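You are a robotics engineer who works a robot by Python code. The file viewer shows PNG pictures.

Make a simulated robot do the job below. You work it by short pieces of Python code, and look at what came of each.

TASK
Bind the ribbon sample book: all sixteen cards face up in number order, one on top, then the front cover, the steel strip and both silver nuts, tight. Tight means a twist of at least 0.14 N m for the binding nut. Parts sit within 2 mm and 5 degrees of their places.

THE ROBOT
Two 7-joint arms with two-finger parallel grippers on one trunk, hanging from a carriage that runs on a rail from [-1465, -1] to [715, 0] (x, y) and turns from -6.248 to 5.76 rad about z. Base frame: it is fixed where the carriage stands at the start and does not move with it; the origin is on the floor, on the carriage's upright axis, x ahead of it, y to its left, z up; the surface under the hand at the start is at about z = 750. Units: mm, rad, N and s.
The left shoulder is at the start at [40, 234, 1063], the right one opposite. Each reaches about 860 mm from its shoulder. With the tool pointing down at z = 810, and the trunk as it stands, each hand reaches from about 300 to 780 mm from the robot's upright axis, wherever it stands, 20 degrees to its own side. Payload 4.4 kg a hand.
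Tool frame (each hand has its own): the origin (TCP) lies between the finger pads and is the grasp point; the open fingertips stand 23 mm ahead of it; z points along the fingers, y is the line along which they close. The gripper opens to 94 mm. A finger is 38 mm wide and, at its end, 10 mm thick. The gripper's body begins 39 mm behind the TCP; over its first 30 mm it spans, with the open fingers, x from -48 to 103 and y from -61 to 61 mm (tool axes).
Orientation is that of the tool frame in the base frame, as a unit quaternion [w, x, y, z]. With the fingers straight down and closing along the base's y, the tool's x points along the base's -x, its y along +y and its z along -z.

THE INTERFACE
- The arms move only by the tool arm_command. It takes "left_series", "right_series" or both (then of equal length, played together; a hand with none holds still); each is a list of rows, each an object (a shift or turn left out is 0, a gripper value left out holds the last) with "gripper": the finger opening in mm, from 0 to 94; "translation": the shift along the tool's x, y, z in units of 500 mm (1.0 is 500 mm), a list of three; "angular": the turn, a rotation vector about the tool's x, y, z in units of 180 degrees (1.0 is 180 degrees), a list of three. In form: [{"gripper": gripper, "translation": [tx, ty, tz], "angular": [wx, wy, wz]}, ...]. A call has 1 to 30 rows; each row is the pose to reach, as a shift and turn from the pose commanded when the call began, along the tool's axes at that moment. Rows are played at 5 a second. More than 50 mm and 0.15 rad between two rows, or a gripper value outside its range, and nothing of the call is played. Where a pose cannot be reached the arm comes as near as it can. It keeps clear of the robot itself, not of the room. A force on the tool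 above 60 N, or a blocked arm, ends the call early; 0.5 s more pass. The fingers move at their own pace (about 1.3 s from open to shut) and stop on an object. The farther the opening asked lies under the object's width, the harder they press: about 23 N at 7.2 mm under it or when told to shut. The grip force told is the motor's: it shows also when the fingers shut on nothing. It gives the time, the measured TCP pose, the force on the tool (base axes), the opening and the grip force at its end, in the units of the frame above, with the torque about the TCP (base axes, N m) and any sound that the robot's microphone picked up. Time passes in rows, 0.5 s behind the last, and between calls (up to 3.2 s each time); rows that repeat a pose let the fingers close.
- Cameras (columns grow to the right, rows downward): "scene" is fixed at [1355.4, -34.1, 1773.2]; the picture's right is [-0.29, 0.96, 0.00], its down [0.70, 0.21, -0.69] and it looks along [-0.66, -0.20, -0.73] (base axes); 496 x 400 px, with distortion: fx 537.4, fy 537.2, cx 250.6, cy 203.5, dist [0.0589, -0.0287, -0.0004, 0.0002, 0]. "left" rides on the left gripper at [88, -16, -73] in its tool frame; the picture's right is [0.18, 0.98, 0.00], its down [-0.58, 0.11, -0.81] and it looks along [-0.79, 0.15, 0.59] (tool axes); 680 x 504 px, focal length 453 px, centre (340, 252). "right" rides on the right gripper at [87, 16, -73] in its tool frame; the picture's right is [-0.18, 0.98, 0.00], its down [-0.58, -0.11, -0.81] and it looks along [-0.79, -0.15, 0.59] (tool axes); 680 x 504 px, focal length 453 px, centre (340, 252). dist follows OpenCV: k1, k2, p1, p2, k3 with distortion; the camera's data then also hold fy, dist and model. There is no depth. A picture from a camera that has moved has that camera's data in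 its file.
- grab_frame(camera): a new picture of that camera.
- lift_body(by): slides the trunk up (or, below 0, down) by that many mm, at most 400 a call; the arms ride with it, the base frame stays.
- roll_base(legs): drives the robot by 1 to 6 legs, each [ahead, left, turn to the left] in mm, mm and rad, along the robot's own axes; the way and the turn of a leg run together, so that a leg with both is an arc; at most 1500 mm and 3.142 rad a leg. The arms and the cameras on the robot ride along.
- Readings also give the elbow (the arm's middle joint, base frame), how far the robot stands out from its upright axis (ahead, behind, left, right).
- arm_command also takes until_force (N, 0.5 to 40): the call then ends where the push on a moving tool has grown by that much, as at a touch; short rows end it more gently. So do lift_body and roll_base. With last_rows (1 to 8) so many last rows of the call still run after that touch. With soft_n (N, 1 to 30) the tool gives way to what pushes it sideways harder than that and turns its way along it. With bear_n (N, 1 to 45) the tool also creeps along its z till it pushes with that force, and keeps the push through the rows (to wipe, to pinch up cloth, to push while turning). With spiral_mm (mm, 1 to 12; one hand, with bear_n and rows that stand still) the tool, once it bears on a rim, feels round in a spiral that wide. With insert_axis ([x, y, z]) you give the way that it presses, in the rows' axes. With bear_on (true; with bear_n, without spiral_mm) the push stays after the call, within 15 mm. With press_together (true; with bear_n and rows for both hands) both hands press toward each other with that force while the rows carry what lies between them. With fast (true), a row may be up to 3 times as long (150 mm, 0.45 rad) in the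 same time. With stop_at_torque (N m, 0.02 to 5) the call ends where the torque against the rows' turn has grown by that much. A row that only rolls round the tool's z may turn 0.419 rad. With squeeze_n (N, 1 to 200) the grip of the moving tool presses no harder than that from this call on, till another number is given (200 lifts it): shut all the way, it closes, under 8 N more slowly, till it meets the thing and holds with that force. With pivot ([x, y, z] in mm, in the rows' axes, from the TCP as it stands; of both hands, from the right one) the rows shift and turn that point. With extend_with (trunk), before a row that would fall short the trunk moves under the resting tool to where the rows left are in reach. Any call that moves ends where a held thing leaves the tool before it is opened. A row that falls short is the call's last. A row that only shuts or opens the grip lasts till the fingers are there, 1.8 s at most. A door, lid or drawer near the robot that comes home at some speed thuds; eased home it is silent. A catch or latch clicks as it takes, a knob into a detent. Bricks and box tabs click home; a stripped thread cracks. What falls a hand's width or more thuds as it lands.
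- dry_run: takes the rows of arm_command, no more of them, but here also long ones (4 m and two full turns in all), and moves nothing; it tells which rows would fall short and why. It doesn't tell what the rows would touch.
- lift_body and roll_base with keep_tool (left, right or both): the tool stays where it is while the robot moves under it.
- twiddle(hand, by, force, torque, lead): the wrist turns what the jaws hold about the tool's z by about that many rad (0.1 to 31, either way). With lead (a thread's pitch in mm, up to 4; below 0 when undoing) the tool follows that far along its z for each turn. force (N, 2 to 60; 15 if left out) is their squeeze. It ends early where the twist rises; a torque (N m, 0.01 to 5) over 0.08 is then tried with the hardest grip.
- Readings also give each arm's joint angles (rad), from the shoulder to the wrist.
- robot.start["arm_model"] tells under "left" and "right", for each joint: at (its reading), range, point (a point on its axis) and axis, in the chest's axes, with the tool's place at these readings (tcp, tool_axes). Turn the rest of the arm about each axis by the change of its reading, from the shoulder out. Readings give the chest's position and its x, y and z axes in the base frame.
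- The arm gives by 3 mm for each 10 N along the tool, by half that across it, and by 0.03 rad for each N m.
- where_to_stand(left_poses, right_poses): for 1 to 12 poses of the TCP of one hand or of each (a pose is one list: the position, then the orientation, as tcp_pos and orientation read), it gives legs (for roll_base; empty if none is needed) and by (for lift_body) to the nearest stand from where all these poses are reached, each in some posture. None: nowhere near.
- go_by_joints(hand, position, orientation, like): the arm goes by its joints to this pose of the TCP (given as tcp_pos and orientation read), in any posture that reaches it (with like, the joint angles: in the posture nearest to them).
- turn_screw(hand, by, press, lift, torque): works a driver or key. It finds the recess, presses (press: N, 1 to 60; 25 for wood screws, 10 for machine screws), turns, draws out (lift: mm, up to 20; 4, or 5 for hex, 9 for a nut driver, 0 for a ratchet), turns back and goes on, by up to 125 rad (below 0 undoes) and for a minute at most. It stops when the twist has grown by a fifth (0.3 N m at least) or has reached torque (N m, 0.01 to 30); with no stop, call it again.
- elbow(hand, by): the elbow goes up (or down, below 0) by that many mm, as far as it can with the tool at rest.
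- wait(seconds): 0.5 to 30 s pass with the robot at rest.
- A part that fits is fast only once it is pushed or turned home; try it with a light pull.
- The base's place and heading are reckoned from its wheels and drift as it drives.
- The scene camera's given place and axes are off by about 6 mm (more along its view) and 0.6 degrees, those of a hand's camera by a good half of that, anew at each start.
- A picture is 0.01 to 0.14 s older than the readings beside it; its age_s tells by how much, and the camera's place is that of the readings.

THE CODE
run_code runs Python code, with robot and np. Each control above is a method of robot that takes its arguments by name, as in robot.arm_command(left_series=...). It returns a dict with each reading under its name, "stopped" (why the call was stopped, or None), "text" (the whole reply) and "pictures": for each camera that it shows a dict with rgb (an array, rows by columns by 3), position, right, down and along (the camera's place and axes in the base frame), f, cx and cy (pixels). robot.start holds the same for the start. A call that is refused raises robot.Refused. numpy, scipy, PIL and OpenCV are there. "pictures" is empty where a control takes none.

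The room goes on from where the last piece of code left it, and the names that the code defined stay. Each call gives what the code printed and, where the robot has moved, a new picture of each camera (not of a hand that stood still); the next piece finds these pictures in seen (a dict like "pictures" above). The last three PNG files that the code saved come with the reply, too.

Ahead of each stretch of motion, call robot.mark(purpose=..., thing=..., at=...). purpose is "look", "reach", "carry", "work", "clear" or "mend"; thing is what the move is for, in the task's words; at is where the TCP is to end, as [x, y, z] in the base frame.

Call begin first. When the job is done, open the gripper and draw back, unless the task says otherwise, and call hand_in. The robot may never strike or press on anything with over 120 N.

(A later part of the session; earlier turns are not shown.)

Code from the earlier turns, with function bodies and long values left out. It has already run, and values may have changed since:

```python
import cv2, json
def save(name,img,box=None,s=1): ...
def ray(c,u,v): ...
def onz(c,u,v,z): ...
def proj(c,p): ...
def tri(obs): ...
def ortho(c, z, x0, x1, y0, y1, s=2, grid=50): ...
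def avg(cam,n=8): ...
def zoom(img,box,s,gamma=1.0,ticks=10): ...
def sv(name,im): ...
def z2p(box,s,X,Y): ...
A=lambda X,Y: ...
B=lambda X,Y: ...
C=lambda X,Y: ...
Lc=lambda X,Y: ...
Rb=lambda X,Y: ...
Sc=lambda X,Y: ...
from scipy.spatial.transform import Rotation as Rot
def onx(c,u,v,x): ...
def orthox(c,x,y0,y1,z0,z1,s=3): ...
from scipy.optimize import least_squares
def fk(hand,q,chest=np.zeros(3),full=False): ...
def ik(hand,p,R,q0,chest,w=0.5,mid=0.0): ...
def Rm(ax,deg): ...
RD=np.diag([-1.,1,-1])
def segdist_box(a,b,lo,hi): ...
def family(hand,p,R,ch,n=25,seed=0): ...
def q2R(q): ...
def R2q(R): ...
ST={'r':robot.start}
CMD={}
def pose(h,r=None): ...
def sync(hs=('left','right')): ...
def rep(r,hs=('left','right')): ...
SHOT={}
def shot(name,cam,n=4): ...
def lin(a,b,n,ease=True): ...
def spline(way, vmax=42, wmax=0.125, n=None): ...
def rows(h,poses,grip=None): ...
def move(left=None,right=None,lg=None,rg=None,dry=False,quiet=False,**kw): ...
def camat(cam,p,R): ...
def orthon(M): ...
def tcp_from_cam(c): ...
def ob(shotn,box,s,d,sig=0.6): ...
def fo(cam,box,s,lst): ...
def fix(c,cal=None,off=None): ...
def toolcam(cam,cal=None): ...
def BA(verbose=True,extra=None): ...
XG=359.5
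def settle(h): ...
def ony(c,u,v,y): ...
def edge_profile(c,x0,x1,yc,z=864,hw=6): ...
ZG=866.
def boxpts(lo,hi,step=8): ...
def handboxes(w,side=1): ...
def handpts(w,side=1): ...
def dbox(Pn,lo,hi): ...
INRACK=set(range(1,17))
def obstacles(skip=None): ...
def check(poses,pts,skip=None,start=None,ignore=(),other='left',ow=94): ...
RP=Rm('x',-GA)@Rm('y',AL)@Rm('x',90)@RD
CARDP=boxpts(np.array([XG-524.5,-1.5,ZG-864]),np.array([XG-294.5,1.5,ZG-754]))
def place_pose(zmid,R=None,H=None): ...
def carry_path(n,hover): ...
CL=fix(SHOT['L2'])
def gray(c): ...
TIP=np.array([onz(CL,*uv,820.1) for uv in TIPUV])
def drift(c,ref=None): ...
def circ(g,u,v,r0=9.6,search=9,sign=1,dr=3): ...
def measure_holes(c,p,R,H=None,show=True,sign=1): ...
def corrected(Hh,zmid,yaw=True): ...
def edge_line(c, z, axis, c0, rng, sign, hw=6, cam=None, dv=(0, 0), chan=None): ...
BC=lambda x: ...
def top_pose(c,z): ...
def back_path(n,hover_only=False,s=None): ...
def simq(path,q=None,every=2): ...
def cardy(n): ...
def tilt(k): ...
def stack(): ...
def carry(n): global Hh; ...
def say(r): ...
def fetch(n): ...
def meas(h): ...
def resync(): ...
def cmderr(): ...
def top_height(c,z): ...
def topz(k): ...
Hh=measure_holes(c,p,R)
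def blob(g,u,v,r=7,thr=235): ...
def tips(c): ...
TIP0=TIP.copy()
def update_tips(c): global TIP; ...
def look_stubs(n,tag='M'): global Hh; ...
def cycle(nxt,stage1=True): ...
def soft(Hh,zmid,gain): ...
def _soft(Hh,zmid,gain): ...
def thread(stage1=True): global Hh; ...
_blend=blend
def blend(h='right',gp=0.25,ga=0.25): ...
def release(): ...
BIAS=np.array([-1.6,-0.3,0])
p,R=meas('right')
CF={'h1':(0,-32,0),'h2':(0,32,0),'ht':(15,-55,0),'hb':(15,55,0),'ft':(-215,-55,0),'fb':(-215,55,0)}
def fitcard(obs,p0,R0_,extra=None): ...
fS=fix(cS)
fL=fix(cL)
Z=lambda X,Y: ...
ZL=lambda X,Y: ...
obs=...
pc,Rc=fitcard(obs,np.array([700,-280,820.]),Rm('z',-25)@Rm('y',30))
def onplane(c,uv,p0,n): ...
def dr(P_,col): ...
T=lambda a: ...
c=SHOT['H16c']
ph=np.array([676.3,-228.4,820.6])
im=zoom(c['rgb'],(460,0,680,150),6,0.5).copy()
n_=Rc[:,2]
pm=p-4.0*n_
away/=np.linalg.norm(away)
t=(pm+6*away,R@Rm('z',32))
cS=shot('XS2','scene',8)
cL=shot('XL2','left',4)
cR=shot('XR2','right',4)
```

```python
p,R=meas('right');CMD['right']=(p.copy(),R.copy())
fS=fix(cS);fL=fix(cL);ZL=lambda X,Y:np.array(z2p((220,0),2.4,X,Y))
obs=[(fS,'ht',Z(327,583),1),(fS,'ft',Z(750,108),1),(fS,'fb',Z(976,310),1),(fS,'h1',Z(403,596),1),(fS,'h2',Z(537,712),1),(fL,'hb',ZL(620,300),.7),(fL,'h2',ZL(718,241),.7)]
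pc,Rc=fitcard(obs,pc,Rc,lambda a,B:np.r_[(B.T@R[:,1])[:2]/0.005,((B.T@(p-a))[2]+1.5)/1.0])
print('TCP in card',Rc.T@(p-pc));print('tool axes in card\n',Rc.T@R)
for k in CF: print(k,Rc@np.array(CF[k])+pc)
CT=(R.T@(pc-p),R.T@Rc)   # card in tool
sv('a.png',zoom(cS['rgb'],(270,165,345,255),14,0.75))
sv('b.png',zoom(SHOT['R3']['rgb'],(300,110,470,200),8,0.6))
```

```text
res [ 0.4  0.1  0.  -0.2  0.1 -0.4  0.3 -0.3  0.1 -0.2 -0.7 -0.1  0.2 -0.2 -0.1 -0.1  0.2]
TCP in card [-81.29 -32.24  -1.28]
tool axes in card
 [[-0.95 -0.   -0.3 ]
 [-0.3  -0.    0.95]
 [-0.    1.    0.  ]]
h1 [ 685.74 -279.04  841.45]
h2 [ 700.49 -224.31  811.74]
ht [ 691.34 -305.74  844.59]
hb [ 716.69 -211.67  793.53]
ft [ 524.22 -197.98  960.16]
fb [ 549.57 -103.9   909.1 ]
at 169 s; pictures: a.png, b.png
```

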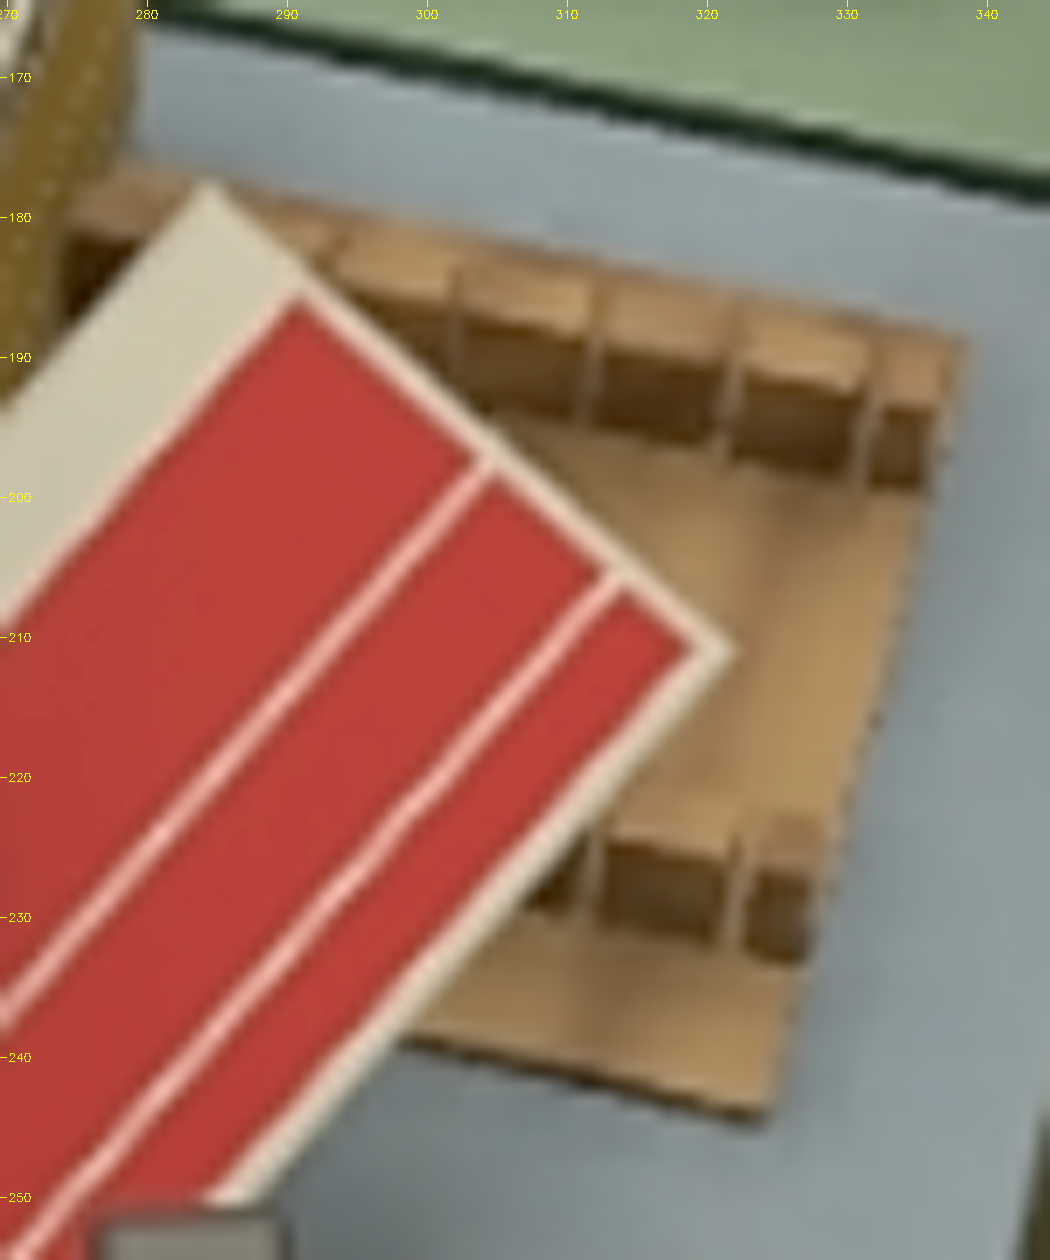

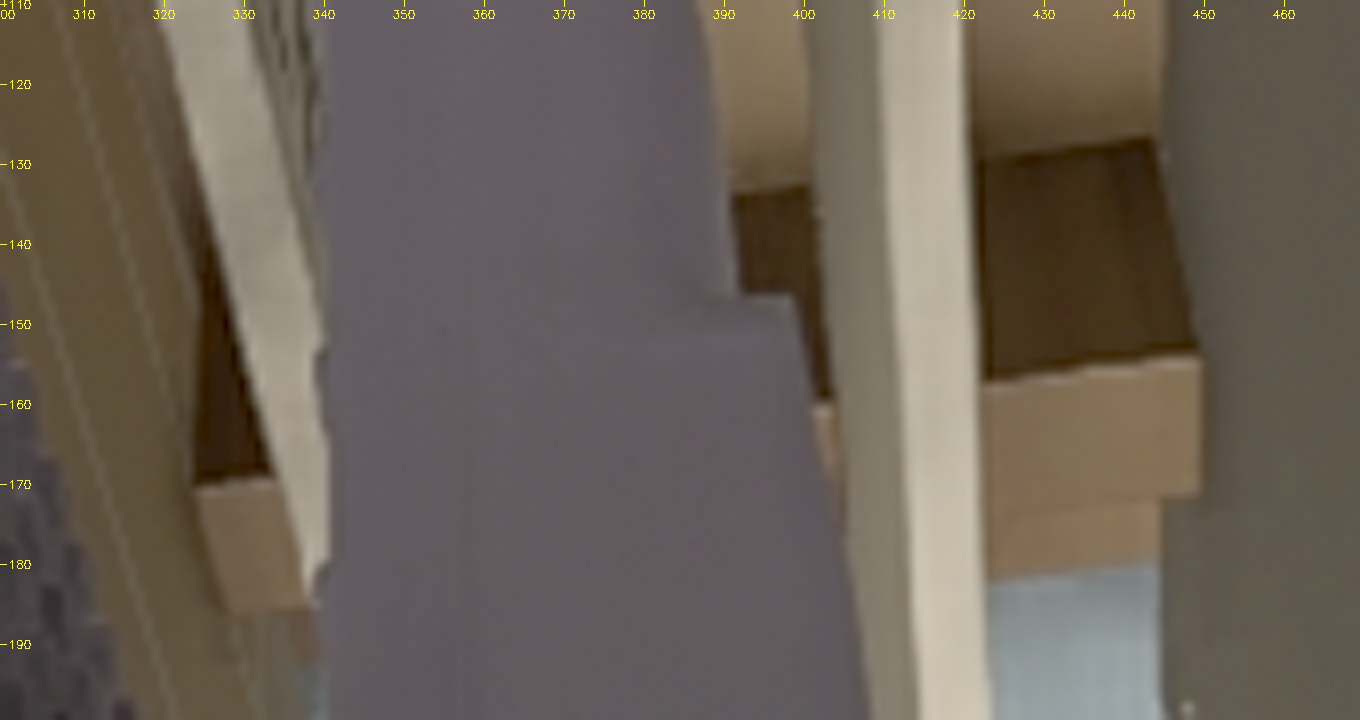

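```python
f3=fix(SHOT['R3']);a=onz(f3,*z2p((300,110),8,1100,143),754.5);b=onx(f3,*z2p((300,110),8,1100,368),a[0]);print('bar',a,b,onz(f3,*z2p((300,110),8,1100,504),b[2]))
ZB=b[2];Zs=lambda X,Y:z2p((270,165),14,X,Y)
print('bars in scene',[onz(fS,*Zs(*u),ZB).round(1) for u in[(800,378),(810,315),(660,850),(670,795)]])
_obst=obstacles
def obstacles(skip=None):
    O=_obst(skip);k=ST.get('placed',10)
    O['stack']=[((609,-237,750),(843,-117,topz(k)+0.5)),((609,-254,750),(812,-230,topz(k)+0.5))]
    O['rackbase']=[((305,-510,749),(515,-90,755)),((328,-510,749),(352,-90,ZB)),((462,-510,749),(487,-90,ZB))]
    return O
ST['placed']=10
def cardpts(CT): return boxpts(np.array([-215,-55,-3.]),np.array([15,55,0.]))@CT[1].T+CT[0]
RCU=np.array([[1,0,0],[0,0,1],[0,-1,0.]])  # upright card: columns = card axes
YR=-195.9
def hand_for(pc_,Rc_,CT):
    R=Rc_@CT[1].T;return pc_-R@CT[0],R
down=hand_for(np.array([509.5,YR+1.5,ZB+55]),RCU,CT);print(down)
s=CMD['right'];rv=Rot.from_matrix(s[1]@down[1].T).as_rotvec();Ri=lambda f:Rot.from_rotvec(rv*f).as_matrix()@down[1]
way=[s,(s[0]+[-8,0,24],Ri(0.92)),(np.array([560,-222,918.]),Ri(0.45)),(down[0]+[40,0,42],Ri(0.08)),(down[0]+[3,0,24],down[1]),(down[0]+[0,0,10],down[1])]
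path=spline(way,vmax=36,wmax=0.12);print(len(path))
print('card',check(path,cardpts(CT),None,s));print('hand',check(path+[down],handpts(3),None,s));move(right=path,dry=True);simq(path,every=3)
```

```text
bar [ 464.53 -111.02  754.5 ] [ 464.53 -114.08  778.91] [ 478.26 -114.16  778.91]
bars in scene [array([ 357.4, -117.6,  778.9]), array([ 340.5, -119.1,  778.9]), array([ 479.1, -118.4,  778.9]), array([ 465.9, -119.4,  778.9])]
(array([ 428.21, -195.68,  866.15]), array([[-0.95, -0.  , -0.3 ],
       [-0.  ,  1.  ,  0.  ],
       [ 0.3 ,  0.  , -0.95]]))
14
card {'cover': (60.1, 0), 'table': (39.4, 13), 'jig': (41.4, 0), 'posts': (106.7, 0), 'rackbase': (10.0, 13), 'cards': (60.7, 9), 'stack': (10.3, 0), 'left': (125.0, 0)}
hand {'cover': (76.9, 0), 'table': (88.9, 14), 'jig': (104.7, 0), 'posts': (177.0, 0), 'rackbase': (63.7, 14), 'cards': (22.8, 14), 'stack': (73.6, 0), 'left': (131.0, 5)}
every row is in reach
[ 623. -241.  894.] [ 0.06  0.96 -0.91  1.61  2.39 -0.89  0.16] 0.0 [ 412. -528. 1155.] 120
[ 597. -237.  914.] [ 0.2   1.08 -1.08  1.85  1.99 -0.78  0.48] 0.0 [ 431. -552. 1194.] 162
[ 563. -223.  918.] [ 0.29  1.09 -1.2   2.04  1.44 -0.87  0.91] 0.0 [ 446. -553. 1199.] 186
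[ 510. -203.  914.] [ 0.29  1.   -1.3   2.2   0.97 -1.17  1.24] 0.0 [ 450. -534. 1172.] 189
[ 431. -196.  890.] [ 0.2   0.89 -1.46  2.25  0.6  -1.43  1.39] 0.0 [ 432. -506. 1134.] 169
[ 428. -196.  876.] [ 0.19  0.88 -1.47  2.21  0.58 -1.4   1.38] 0.0 [ 430. -503. 1130.] 155
at 169 s; pictures: scene
```

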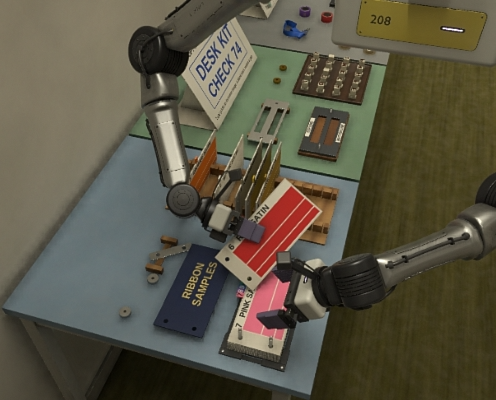

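```python
robot.mark(purpose='mend',thing='card 6',at=down[0].round().tolist())
r=move(right=path);print(_blend('right',0.5,0.5))
c=shot('XR3','right',3);cS=shot('XS3','scene',6)
s=CMD['right'];r=move(right=lin(s,(down[0]-[0,0,4],down[1]),7,False),until_force=2.5)
print(np.degrees(Rot.from_matrix(pose('right')[1]@down[1].T).as_rotvec()))
cS=shot('XS4','scene',6);im=zoom(cS['rgb'],(250,110,350,260),8,0.7).copy();p,R=meas('right');fS=fix(cS)
uv=(proj(fS,np.array([R@(CT[1]@np.array(CF[k])+CT[0])+p for k in('ht','ft','fb','hb')]))-[250,110]+.5)*8;cv2.polylines(im,[uv.round().astype(np.int32)],True,(0,0,255),1);sv('a.png',im)
print([(R@(CT[1]@np.array(CF[k])+CT[0])+p).round(1) for k in('fb','hb')])
```

```text
t 171.9 stopped: None
  right p [ 426.8 -196.4  877.2] F [-0.2 -0.4 -1.4] T [ 0.01  0.   -0.02] w 2.7 gf 23.1 elb [ 445. -505. 1134.] q [ 0.24  0.89 -1.53  2.22  0.59 -1.39  1.42]
  > right joints allow a turn about the tool's z of: [2.967, -5.061]
  > stops so far: 1, the hardest at 63 N
  err right [-1.41 -0.72  1.05] [-0.26 -0.04  0.01]
(array([-1.13, -0.1 ,  1.63]), array([-0.19,  0.03,  0.08]))
t 173.7 stopped: stopped in row 7 (right hand): the force on the tool changed by as much as was asked; the commanded pose now lies on the row's line, as far along as the tool got
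  right p [ 428.9 -196.7  867.4] F [0.3 0.4 0.2] T [0.   0.   0.01] w 2.7 gf 23.3 elb [ 448. -502. 1133.] q [ 0.25  0.88 -1.55  2.18  0.59 -1.36  1.42]
  > right joints allow a turn about the tool's z of: [2.967, -5.061]
  > stops so far: 1, the hardest at 63 N
  > stopped in row 7 (right hand): the force on the tool changed by as much as was asked; the commanded pose now lies on the row's line, as far along as the tool got
[-0.14 -0.04 -0.01]
[array([ 294.8, -196. ,  779.9]), array([ 524.8, -195.8,  779.9])]
at 174 s; pictures: scene, right, a.png
```

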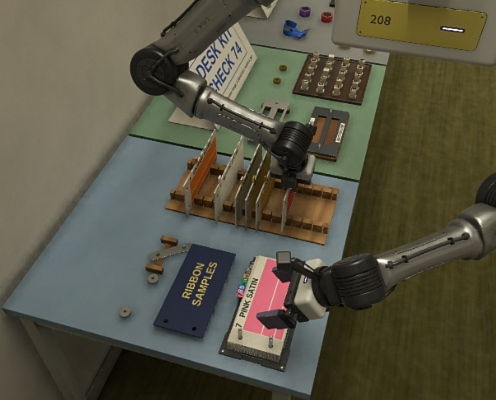

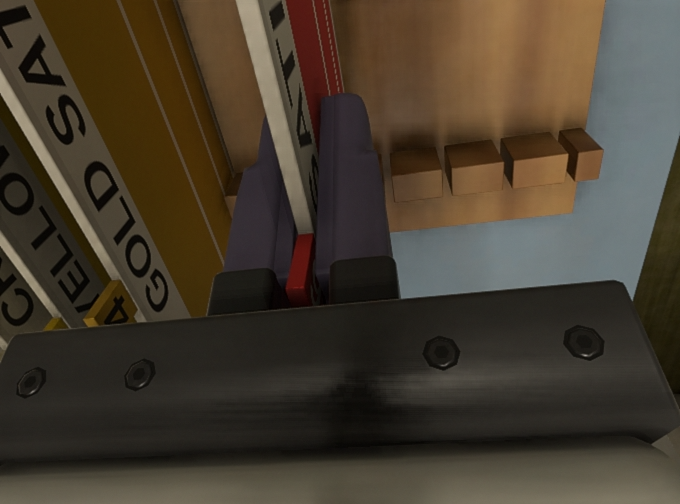

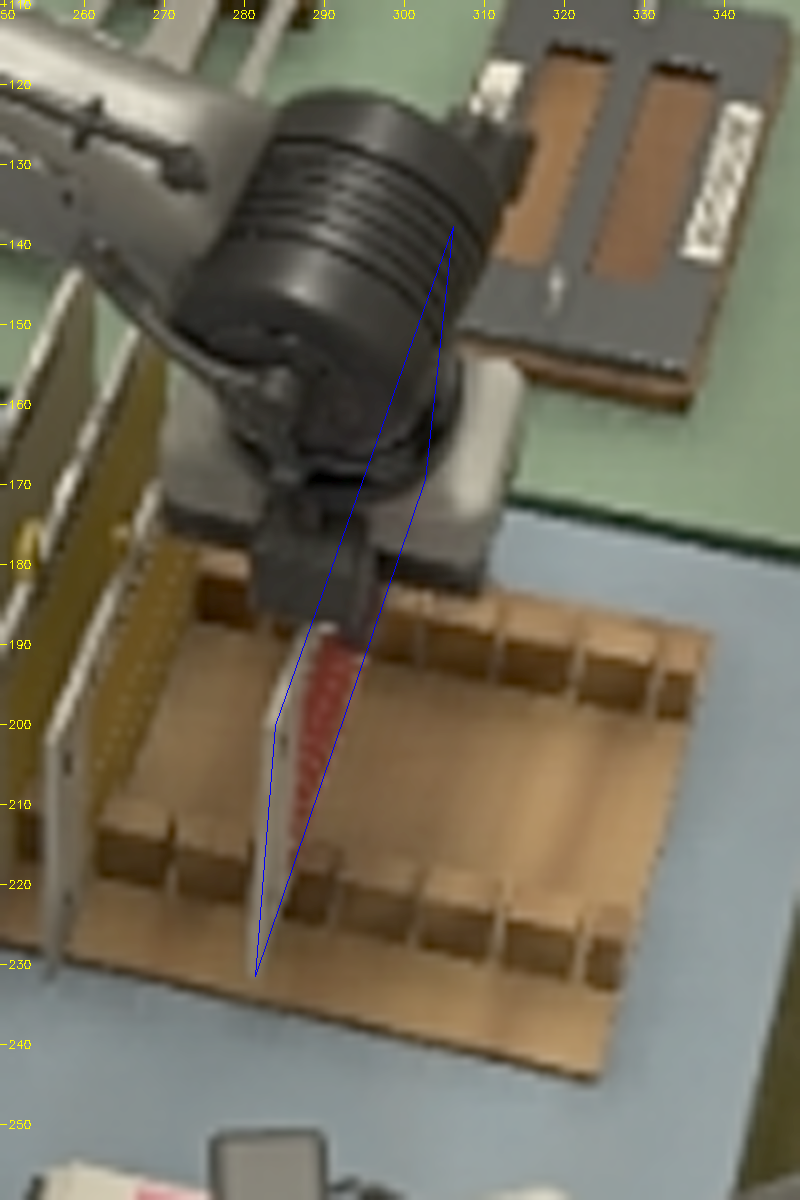

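```python
CMD['right']=(p.copy(),down[1].copy());s=CMD['right']
g=(np.array([XG+0.3,p[1],ZB+0.6+112]),RD)
way=[s,(s[0]+[-14,0,12],Rot.from_rotvec(0.7*Rot.from_matrix(s[1]@RD.T).as_rotvec()).as_matrix()@RD),g]
path=spline(way,vmax=16,wmax=0.08)
robot.mark(purpose='mend',thing='card 6',at=g[0].round().tolist())
r=move(right=[s]+path+[g,g],rg=[10]+[10]*len(path)+[0,0]);print(_blend('right',0.4,0.4))
cS=shot('XS5','scene',6);im=zoom(cS['rgb'],(250,110,350,260),8,0.7).copy();p,R=meas('right');fS=fix(cS)
cp=np.array([[XG-524.5,0,2],[XG-294.5,0,2],[XG-294.5,0,112],[XG-524.5,0,112]])
uv=(proj(fS,cp@R.T+p)-[250,110]+.5)*8;cv2.polylines(im,[uv.round().astype(np.int32)],True,(0,0,255),1);sv('a.png',im)
def carry_path(n,hover):
    ph,Rh=hover;s=CMD['right'];y=s[0][1];z0=s[0][2]
    rv=Rot.from_matrix(Rh@RD.T).as_rotvec();Ri=lambda f:Rot.from_rotvec(rv*f).as_matrix()@RD
    y1=min(y,-240) if n==6 else y
    way=[s,(np.array([XG+8,y,z0+28]),RD),(np.array([XG+75,y+(y1-y)*.3,max(z0+36,920)]),RD),(np.array([520,y1,934]),RD),(np.array([598,y1,934]),RD),
         (np.array([628,y1+(ph[1]-10-y1)*0.5,920]),Ri(0.42)),(np.array([648,y1+(ph[1]-y1)*0.9,886]),Ri(0.86)),(ph+[-6,0,13],Rh),(ph,Rh)]
    return spline(way,vmax=44,wmax=0.135)
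hv=place_pose(830.,tilt(10));path=carry_path(6,hv);print(len(path),check(path,CARDP,6,CMD['right']),check(path,handpts(3),6,CMD['right']))
sav=CMD['right'];R_=set(INRACK)
for n in (5,4,3,2,1):
    ST['placed']=16-n;INRACK.clear();INRACK.update(range(1,n+1));CMD['right']=(np.array([XG,cardy(n),ZG]),RD)
    pp=carry_path(n,place_pose(830.,tilt(16-n)));print(n,len(pp),check(pp,CARDP,n,CMD['right']),check(pp,handpts(3),n,CMD['right']))
CMD['right']=sav;INRACK.clear();INRACK.update(R_);ST['placed']=10;print(INRACK)
```

```text
t 176.8 stopped: None
  right p [ 359.9 -193.7  892.8] F [-0.5  0.4  0.6] T [0.   0.   0.01] w 2.7 gf 23.8 elb [ 382. -512. 1132.] q [ 0.02  0.91 -1.66  2.33 -0.05 -1.43  1.64]
  > right joints allow a turn about the tool's z of: [2.967, -5.236]
  > stops so far: 1, the hardest at 63 N
  err right [0.1  3.23 1.29] [-0.11  0.23  0.23]
(array([-0.79,  3.21,  1.67]), array([-0.07,  0.23,  0.14]))
20 {'cover': (70.1, 6), 'table': (36.0, 0), 'jig': (61.9, 2), 'posts': (6.1, 19), 'rackbase': (6.6, 0), 'cards': (17.8, 6), 'stack': (31.9, 3), 'left': (59.2, 17)} {'cover': (35.5, 19), 'table': (52.3, 19), 'jig': (55.8, 19), 'posts': (116.5, 19), 'rackbase': (95.8, 0), 'cards': (34.9, 4), 'stack': (25.0, 19), 'left': (100.7, 18)}
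5 20 {'cover': (51.4, 9), 'table': (10.0, 0), 'jig': (69.1, 19), 'posts': (6.1, 19), 'rackbase': (0.0, 0), 'cards': (27.2, 9), 'stack': (34.8, 19), 'left': (60.9, 17)} {'cover': (35.5, 19), 'table': (52.3, 19), 'jig': (55.8, 19), 'posts': (116.5, 19), 'rackbase': (69.6, 0), 'cards': (37.1, 18), 'stack': (23.0, 19), 'left': (100.8, 18)}
4 20 {'cover': (48.6, 3), 'table': (10.0, 0), 'jig': (53.7, 2), 'posts': (6.1, 19), 'rackbase': (0.0, 0), 'cards': (23.0, 6), 'stack': (18.9, 3), 'left': (59.4, 17)} {'cover': (35.5, 19), 'table': (52.3, 19), 'jig': (55.8, 19), 'posts': (116.5, 19), 'rackbase': (69.6, 0), 'cards': (9.6, 0), 'stack': (21.2, 19), 'left': (100.7, 18)}
3 20 {'cover': (43.5, 3), 'table': (10.0, 0), 'jig': (64.3, 9), 'posts': (6.5, 19), 'rackbase': (0.0, 0), 'cards': (22.9, 0), 'stack': (23.5, 9), 'left': (58.4, 17)} {'cover': (32.5, 19), 'table': (49.3, 19), 'jig': (53.1, 19), 'posts': (116.2, 19), 'rackbase': (69.6, 0), 'cards': (9.6, 0), 'stack': (18.8, 19), 'left': (102.3, 18)}
2 20 {'cover': (43.5, 3), 'table': (10.0, 0), 'jig': (65.8, 10), 'posts': (6.7, 19), 'rackbase': (0.0, 0), 'cards': (48.9, 0), 'stack': (21.4, 9), 'left': (57.3, 17)} {'cover': (29.5, 19), 'table': (46.3, 19), 'jig': (50.4, 19), 'posts': (116.0, 19), 'rackbase': (69.6, 0), 'cards': (35.1, 0), 'stack': (18.0, 19), 'left': (103.9, 18)}
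1 20 {'cover': (43.5, 3), 'table': (10.0, 0), 'jig': (69.3, 11), 'posts': (6.7, 19), 'rackbase': (0.0, 0), 'stack': (21.2, 11), 'left': (57.6, 17)} {'cover': (29.5, 19), 'table': (46.3, 19), 'jig': (50.4, 19), 'posts': (116.0, 19), 'rackbase': (69.6, 0), 'stack': (18.0, 19), 'left': (103.9, 18)}
{1, 2, 3, 4, 5}
at 177 s; pictures: scene, right, a.png
```

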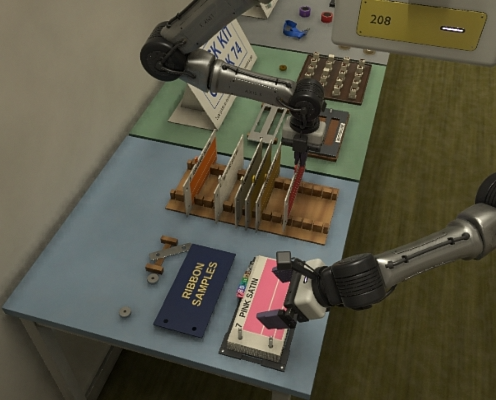

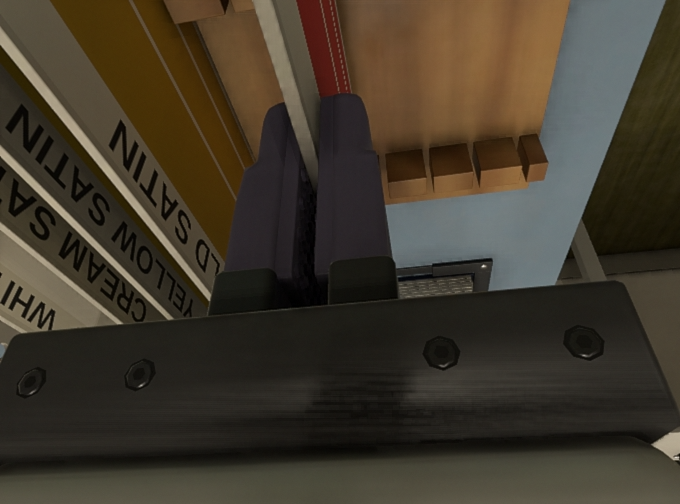

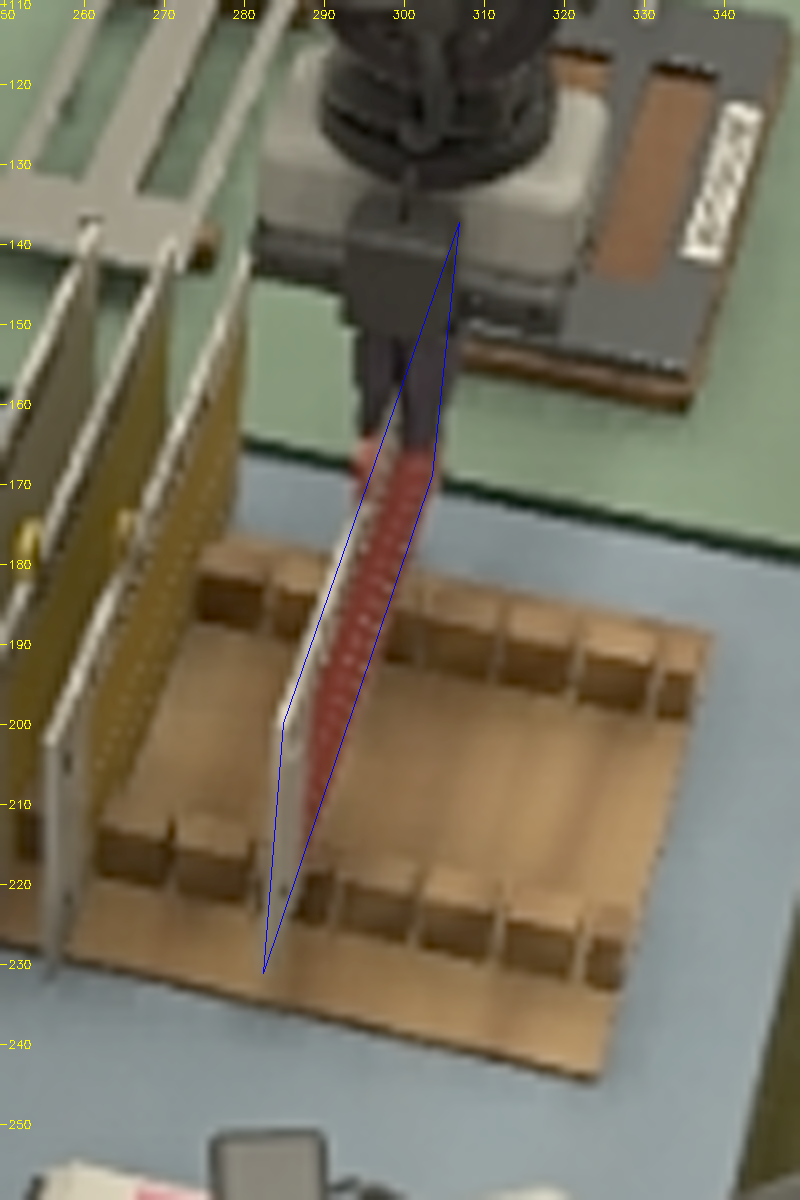

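```python
def carry(n):
    global Hh
    w=ST['r']['right_gripper_width'];assert 1.5<w<4.5,w
    k=16-n;ST['placed']=k;hv=place_pose(830.,tilt(k));hv=(hv[0]+BIAS,hv[1])
    robot.mark(purpose='carry',thing='card %d'%n,at=(hv[0]-[0,0,28]).round().tolist())
    path=carry_path(n,hv);ck=check(path,CARDP,n,CMD['right']);assert ck['stack'][0]>15 and ck['left'][0]>15,ck
    r=move(right=path+[hv],quiet=True);INRACK.discard(n);ST['held']=n
    print('card',n,'stopped',r['stopped'],'w',r['right_gripper_width'],'F',r['right_wrist_force'],say(r))
    c=shot('H%d'%n,'left',3);p,R=meas('right')
    Hh=measure_holes(c,p,R)
    return c
update_tips(SHOT['XL2']);print(TIP-TIP0);top_pose(SHOT['XL2'],topz(10))
BIAS=np.array([-0.3,0,0])
c=carry(6);print(_blend('right',0.4,0.4));sv('a.png',zoom(c['rgb'],(220,20,680,290),2,0.8,0))
```

```text
[[1.12 0.24 0.  ]
 [1.13 0.28 0.  ]]
top part: long edge off by (holes, middle, far end) [0.9  0.57 0.2 ] end edge 1.51
card 6 stopped None w 2.7 F [-0.7, 0.3, -0.9] ['stops so far: 1, the hardest at 63 N']
drift [ 0.01 -0.53] uv [308.9   83.03 293.94 209.78] [array([ 9.71, 48.  ,  0.1 ]), array([ 9.34, 40.  ,  0.1 ])] z vis 829.6 z fk 830.2 
 holes-pred [ 0.05  0.47 -0.28 -0.03  0.39 -0.28] holes-tips [-2.66 -1.37 12.19 -2.47 -1.56  7.36]
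(array([-1.6 , -0.88,  0.03]), array([-0.33, -0.17, -0.18]))
at 181 s; pictures: scene, right, a.png
```

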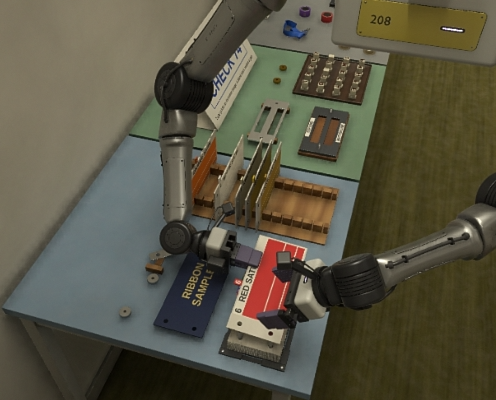

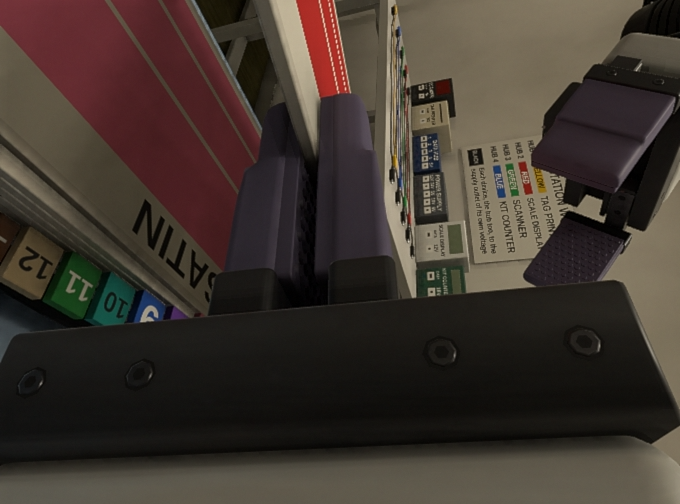

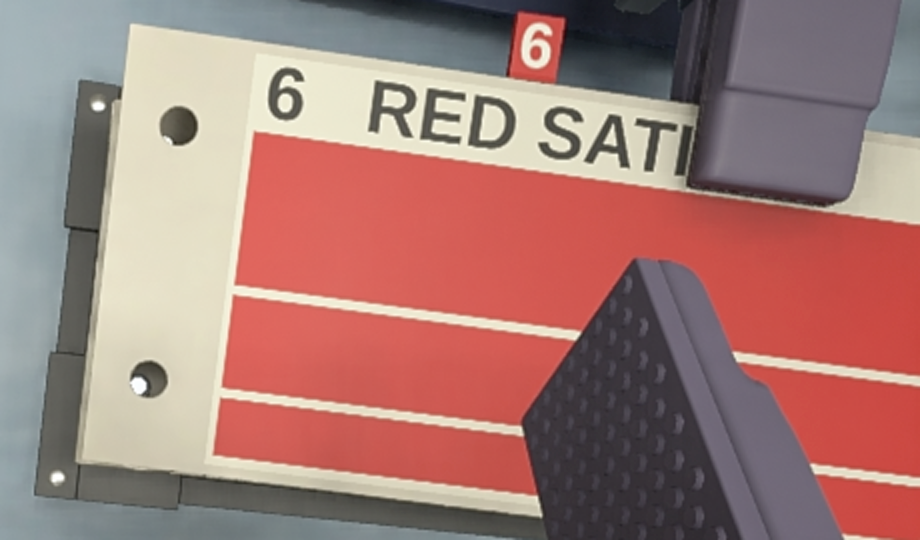

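```python
BIAS=np.array([0.3,0.2,0]);cycle(5)
```

```text
on stubs [ 0.9  -0.11  0.87  1.03 -0.37 -3.95] posts moved [1.09 0.13 1.15 0.19]
threaded 6 stopped None p [677.4, -231.0, 820.7] F [0.0, 0.5, -0.9] T [0.0, -0.01, 0.05] w 2.7
released 6 w 42.4 stopped None F [0.5, 0.5, -0.2] ['stops so far: 1, the hardest at 63 N']
top part: long edge off by (holes, middle, far end) [-0.47 -3.14 -6.19] end edge 1.43
top z 787.4 expected 787.8 meas-cmd [ 0.63 -0.21  1.35] [-0.06 -0.09 -0.08]
gripped 5 stopped None err [ 0.1 -0.6 -0.8] F [0.1, -1.3, 0.1] w 2.8 ['stops so far: 1, the hardest at 63 N']
  grip meas-cmd [ 0.18  0.69 -0.6 ] [-0.13  0.07 -0.07]
card 5 stopped None w 2.8 F [0.0, 0.1, 0.3] ['stops so far: 1, the hardest at 63 N']
drift [-0.14 -0.48] uv [302.73  83.13 288.29 209.74] [array([ 9.61, 41.  ,  0.1 ]), array([ 9.32, 48.  ,  0.09])] z vis 828.9 z fk 829.7 
 holes-pred [ 0.4  -1.41 -0.39  0.42 -1.52 -0.39] holes-tips [ 0.36 -1.04 11.53  0.46 -1.2   6.88]
  hover meas-cmd [0.69 0.52 0.3 ] [-0.16  0.17  0.04]
at 195 s; pictures: scene, a.png
```

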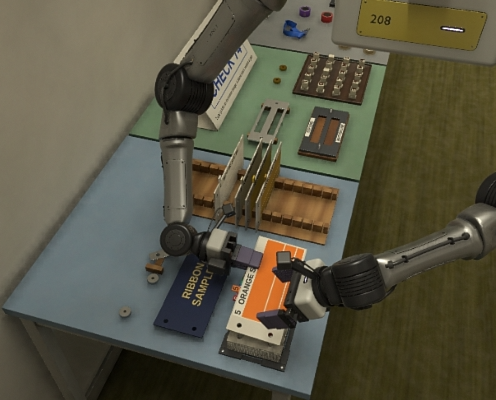

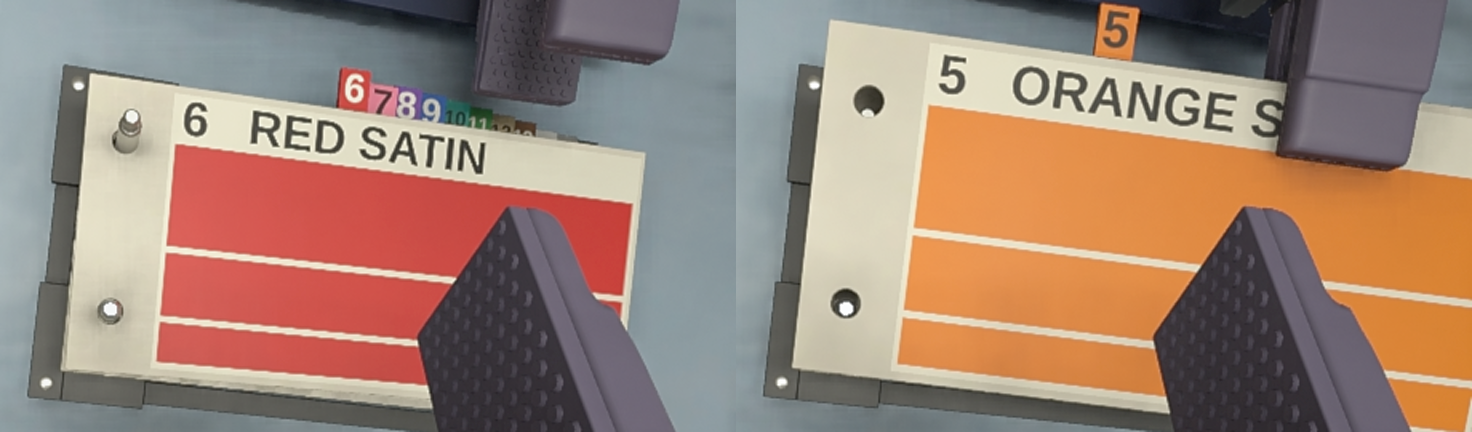

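```python
def topz(k): return 752.55+3.17*k
cycle(4)
```

```text
on stubs [ 0.28 -0.26  1.42  0.3  -0.61 -3.26] posts moved [1.11 0.13 1.07 0.26]
threaded 5 stopped None p [676.7, -228.6, 821.5] F [-0.6, -0.4, -1.0] T [0.0, 0.03, 0.03] w 2.8
released 5 w 37.6 stopped None F [-0.2, -0.8, -0.4] ['stops so far: 1, the hardest at 63 N']
top part: long edge off by (holes, middle, far end) [-0.61 -2.44 -4.54] end edge 1.22
top z 791.1 expected 790.6 meas-cmd [ 0.28  0.78 -0.68] [-0.03 -0.11 -0.03]
gripped 4 stopped None err [-0.3  -2.05 -0.7 ] F [-0.1, 0.9, 0.2] w 2.7 ['stops so far: 1, the hardest at 63 N']
  grip meas-cmd [-0.29 -1.72 -0.35] [ 0.24 -0.05  0.14]
card 4 stopped None w 2.7 F [-0.1, 0.4, -1.0] ['stops so far: 1, the hardest at 63 N']
drift [-0.17 -0.06] uv [304.88  82.12 290.12 208.32] [array([ 9.56, 47.  ,  0.1 ]), array([ 9.31, 43.  ,  0.1 ])] z vis 828.4 z fk 828.7 
 holes-pred [ 1.1  -0.97 -0.16  1.   -1.02 -0.16] holes-tips [-0.68 -1.95 10.66 -0.42 -2.09  6.19]
  hover meas-cmd [-1.23 -0.29 -1.5 ] [-0.01 -0.08 -0.21]
at 210 s; pictures: scene, a.png
```

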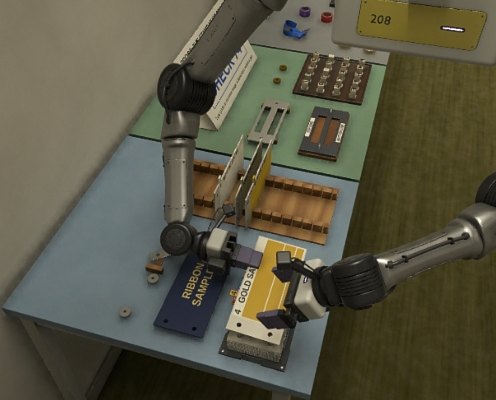

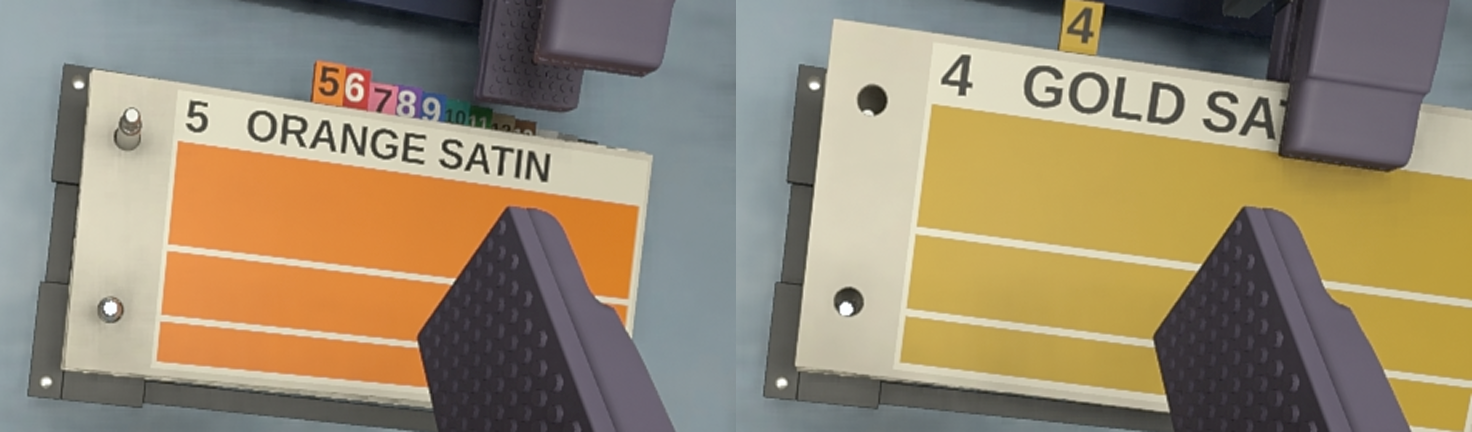

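```python
BIAS=np.array([0.3,1.0,0]);cycle(3)
```

```text
on stubs [ 1.02  0.54  2.8   0.68  0.34 -1.65] posts moved [1.09 0.11 1.08 0.14]
threaded 4 stopped None p [677.7, -228.3, 822.5] F [-0.1, 0.5, -1.1] T [-0.07, -0.01, 0.0] w 2.7
released 4 w 33.6 stopped None F [0.1, -0.1, 0.2] ['stops so far: 1, the hardest at 63 N']
top part: long edge off by (holes, middle, far end) [-0.59 -3.2  -6.19] end edge 1.02
top z 793.7 expected 793.8 meas-cmd [0.94 0.35 1.07] [-0.06 -0.08  0.21]
gripped 3 stopped None err [-0.3 -0.6 -0.5] F [0.9, 0.8, -0.4] w 2.7 ['stops so far: 1, the hardest at 63 N']
  grip meas-cmd [-0.74 -0.47 -0.15] [0.15 0.17 0.01]
card 3 stopped None w 2.7 F [-0.4, -0.7, -1.1] ['stops so far: 1, the hardest at 63 N']
drift [ 0.13 -0.85] uv [301.02  82.58 286.71 209.85] [array([ 9.58, 42.  ,  0.06]), array([ 9.38, 48.  ,  0.1 ])] z vis 830.3 z fk 831.4 
 holes-pred [ 2.06 -1.04 -0.56  2.05 -1.2  -0.56] holes-tips [ 1.26 -0.72 12.69  1.25 -0.9   8.89]
  hover meas-cmd [-0.14 -0.57  1.  ] [ 0.1  -0.14  0.09]
at 224 s; pictures: scene, a.png
```

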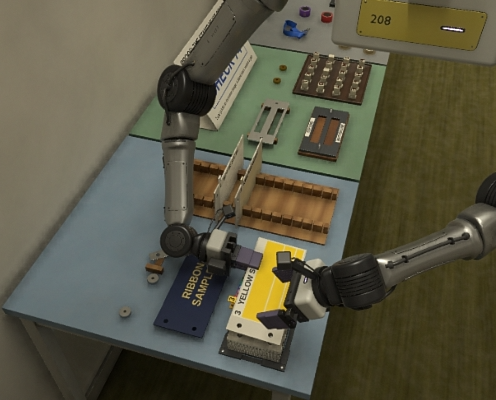

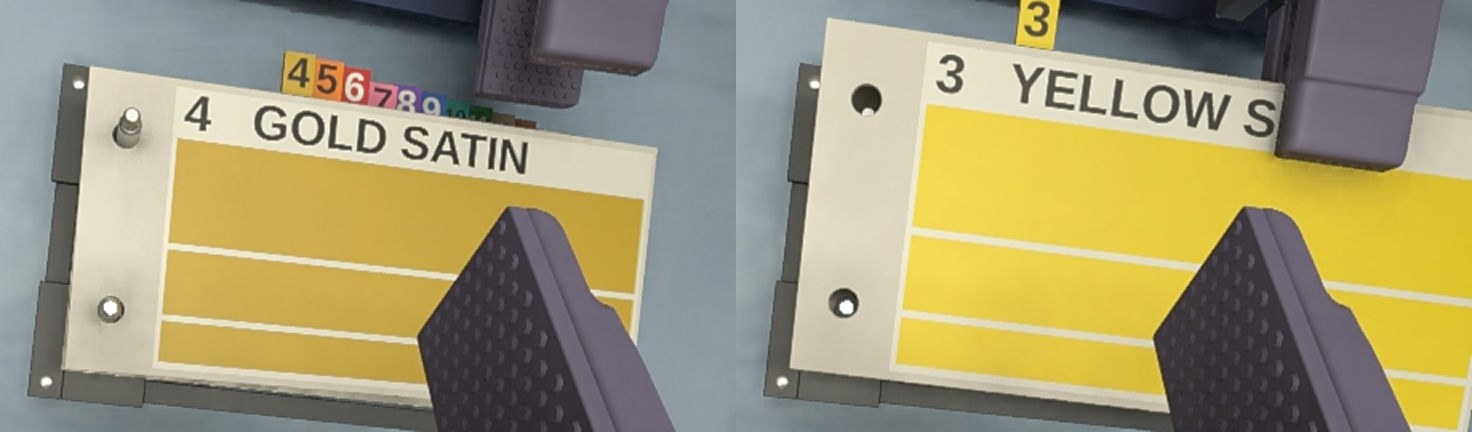

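```python
print(check([_soft(Hh,801.5,1)],handpts(3),None,CMD['right']),_soft(Hh,801.5,1)[0]);cycle(2)
```

```text
{'cover': (3.4, 0), 'table': (20.2, 0), 'jig': (30.9, 0), 'posts': (113.1, 0), 'rackbase': (88.8, 0), 'cards': (44.8, 0), 'stack': (5.9, 0), 'left': (110.9, 0)} [ 675.77 -228.66  817.39]
on stubs [ 1.11 -1.11  0.83  1.01 -1.42 -3.21] posts moved [1.07 0.17 1.06 0.24]
threaded 3 stopped None p [676.4, -227.2, 818.7] F [-0.3, 0.7, -0.4] T [0.01, 0.02, -0.05] w 2.7
released 3 w 18.4 stopped None F [-0.4, 0.6, 0.5] ['stops so far: 1, the hardest at 63 N']
top part: long edge off by (holes, middle, far end) [-0.56 -2.84 -5.47] end edge 1.03
top z 796.7 expected 796.9 meas-cmd [-0.03 -2.15  0.32] [-0.08  0.12  0.07]
gripped 2 stopped None err [ 1.3  -0.55 -0.2 ] F [-0.8, -1.4, 0.1] w 2.7 ['stops so far: 1, the hardest at 63 N']
  grip meas-cmd [ 0.99  0.75 -0.26] [ 0.03  0.03 -0.17]
card 2 stopped None w 2.7 F [0.0, 0.8, -0.8] ['stops so far: 1, the hardest at 63 N']
drift [-0.3  -0.34] uv [304.71  83.34 290.19 209.53] [array([ 9.53, 41.  ,  0.11]), array([ 9.35, 48.  ,  0.1 ])] z vis 828.8 z fk 830.1 
 holes-pred [ 0.97  0.01 -0.64  0.76 -0.16 -0.64] holes-tips [-0.64 -1.26 11.11 -0.51 -1.37  7.63]
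  hover meas-cmd [-1.05 -1.22  0.24] [-0.12  0.   -0.22]
at 237 s; pictures: scene, right, a.png
```

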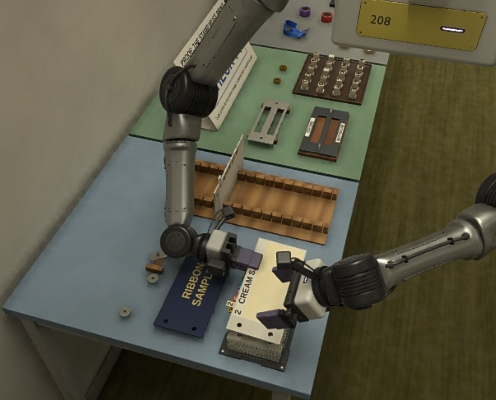

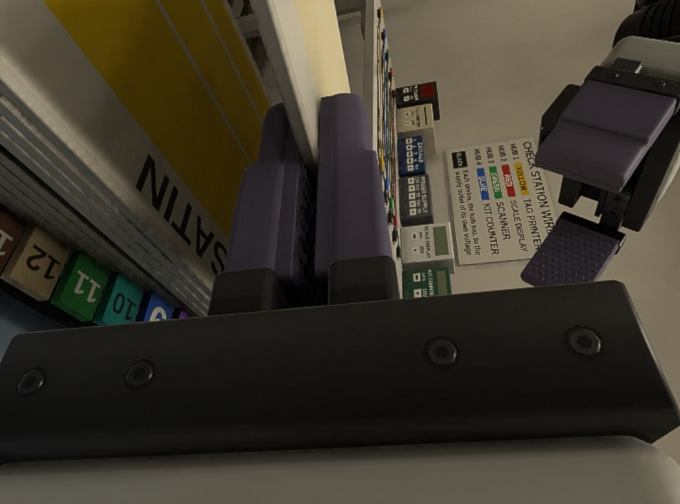

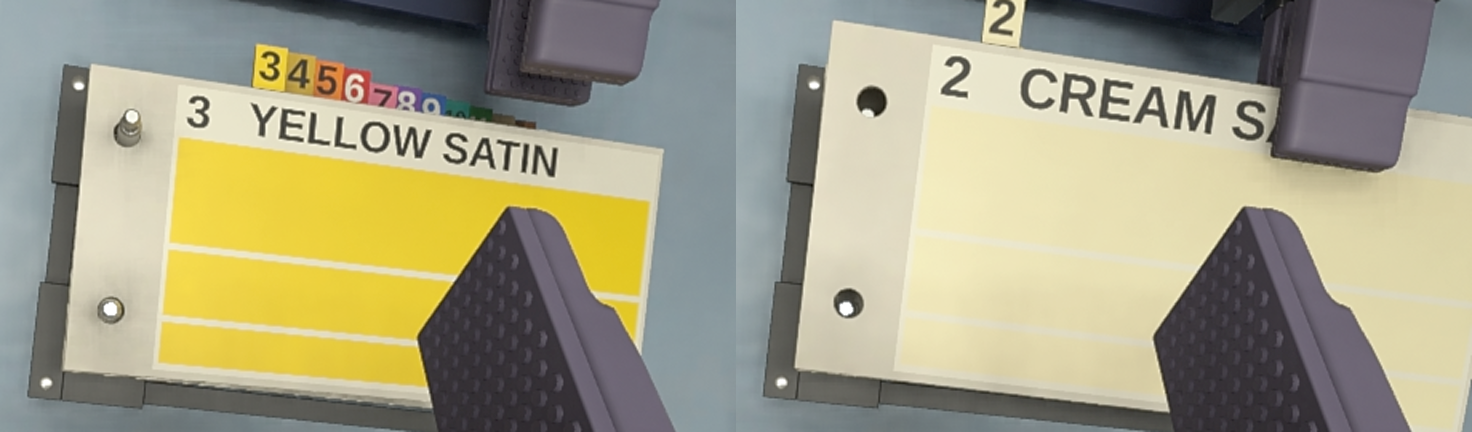

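```python
def release():
    n=ST['held'];k=16-n;top=topz(k);t=CMD['right'];zt=meas('right')[0][2];w=10.;back=36
    up=max(0,top+2.5+15.3+w/2-zt);t=(t[0]+[0,0,up],t[1]);print('raise',round(up,1))
    robot.mark(purpose='clear',thing='card %d'%n,at=(t[0]+[0,-back,1]).round().tolist())
    e=(t[0]+[0,-back,1],t[1])
    r=move(right=[t]+lin(t,e,4),rg=w,quiet=True);ST['held']=None
    print('released',n,'w',r['right_gripper_width'],'stopped',r['stopped'],'F',r['right_wrist_force'],say(r))
    c=shot('D%d'%n,'left',3);z=top_height(c,topz(k+1));top_pose(c,topz(k+1));print('top z',round(z,1),'expected',round(topz(k+1),1),'meas-cmd',*blend())
    return c,z-topz(k+1)
cycle(1)
```

```text
on stubs [ 0.4   2.21  1.03 -0.03  1.88 -2.42] posts moved [1.11 0.15 1.06 0.22]
threaded 2 stopped None p [676.1, -228.9, 818.8] F [0.2, -0.2, -0.1] T [0.03, -0.06, -0.01] w 2.7
raise 0.8
released 2 w 9.2 stopped None F [0.0, 0.1, 0.1] ['stops so far: 1, the hardest at 63 N']
top part: long edge off by (holes, middle, far end) [-0.66 -2.63 -4.9 ] end edge 0.86
top z 800.2 expected 800.1 meas-cmd [ 1.54 -0.12  1.01] [-0.02  0.09 -0.11]
gripped 1 stopped None err [ 0.1  -0.45 -0.5 ] F [0.8, -0.9, 0.7] w 2.8 ['stops so far: 1, the hardest at 63 N']
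  grip meas-cmd [ 0.08 -0.03 -0.57] [ 0.03 -0.02  0.14]
card 1 stopped None w 2.8 F [0.1, 0.3, -0.6] ['stops so far: 1, the hardest at 63 N']
drift [ 0.23 -0.45] uv [299.86  84.23 285.52 210.13] [array([ 9.49, 41.  ,  0.11]), array([ 9.38, 48.  ,  0.17])] z vis 828.1 z fk 829.2 
 holes-pred [ 2.32  0.07 -0.53  2.16 -0.08 -0.53] holes-tips [ 1.7  -0.6  10.17  1.89 -0.86  6.88]
  hover meas-cmd [-0.03 -0.94 -0.86] [ 0.06  0.02 -0.16]
at 252 s; pictures: scene, a.png
```

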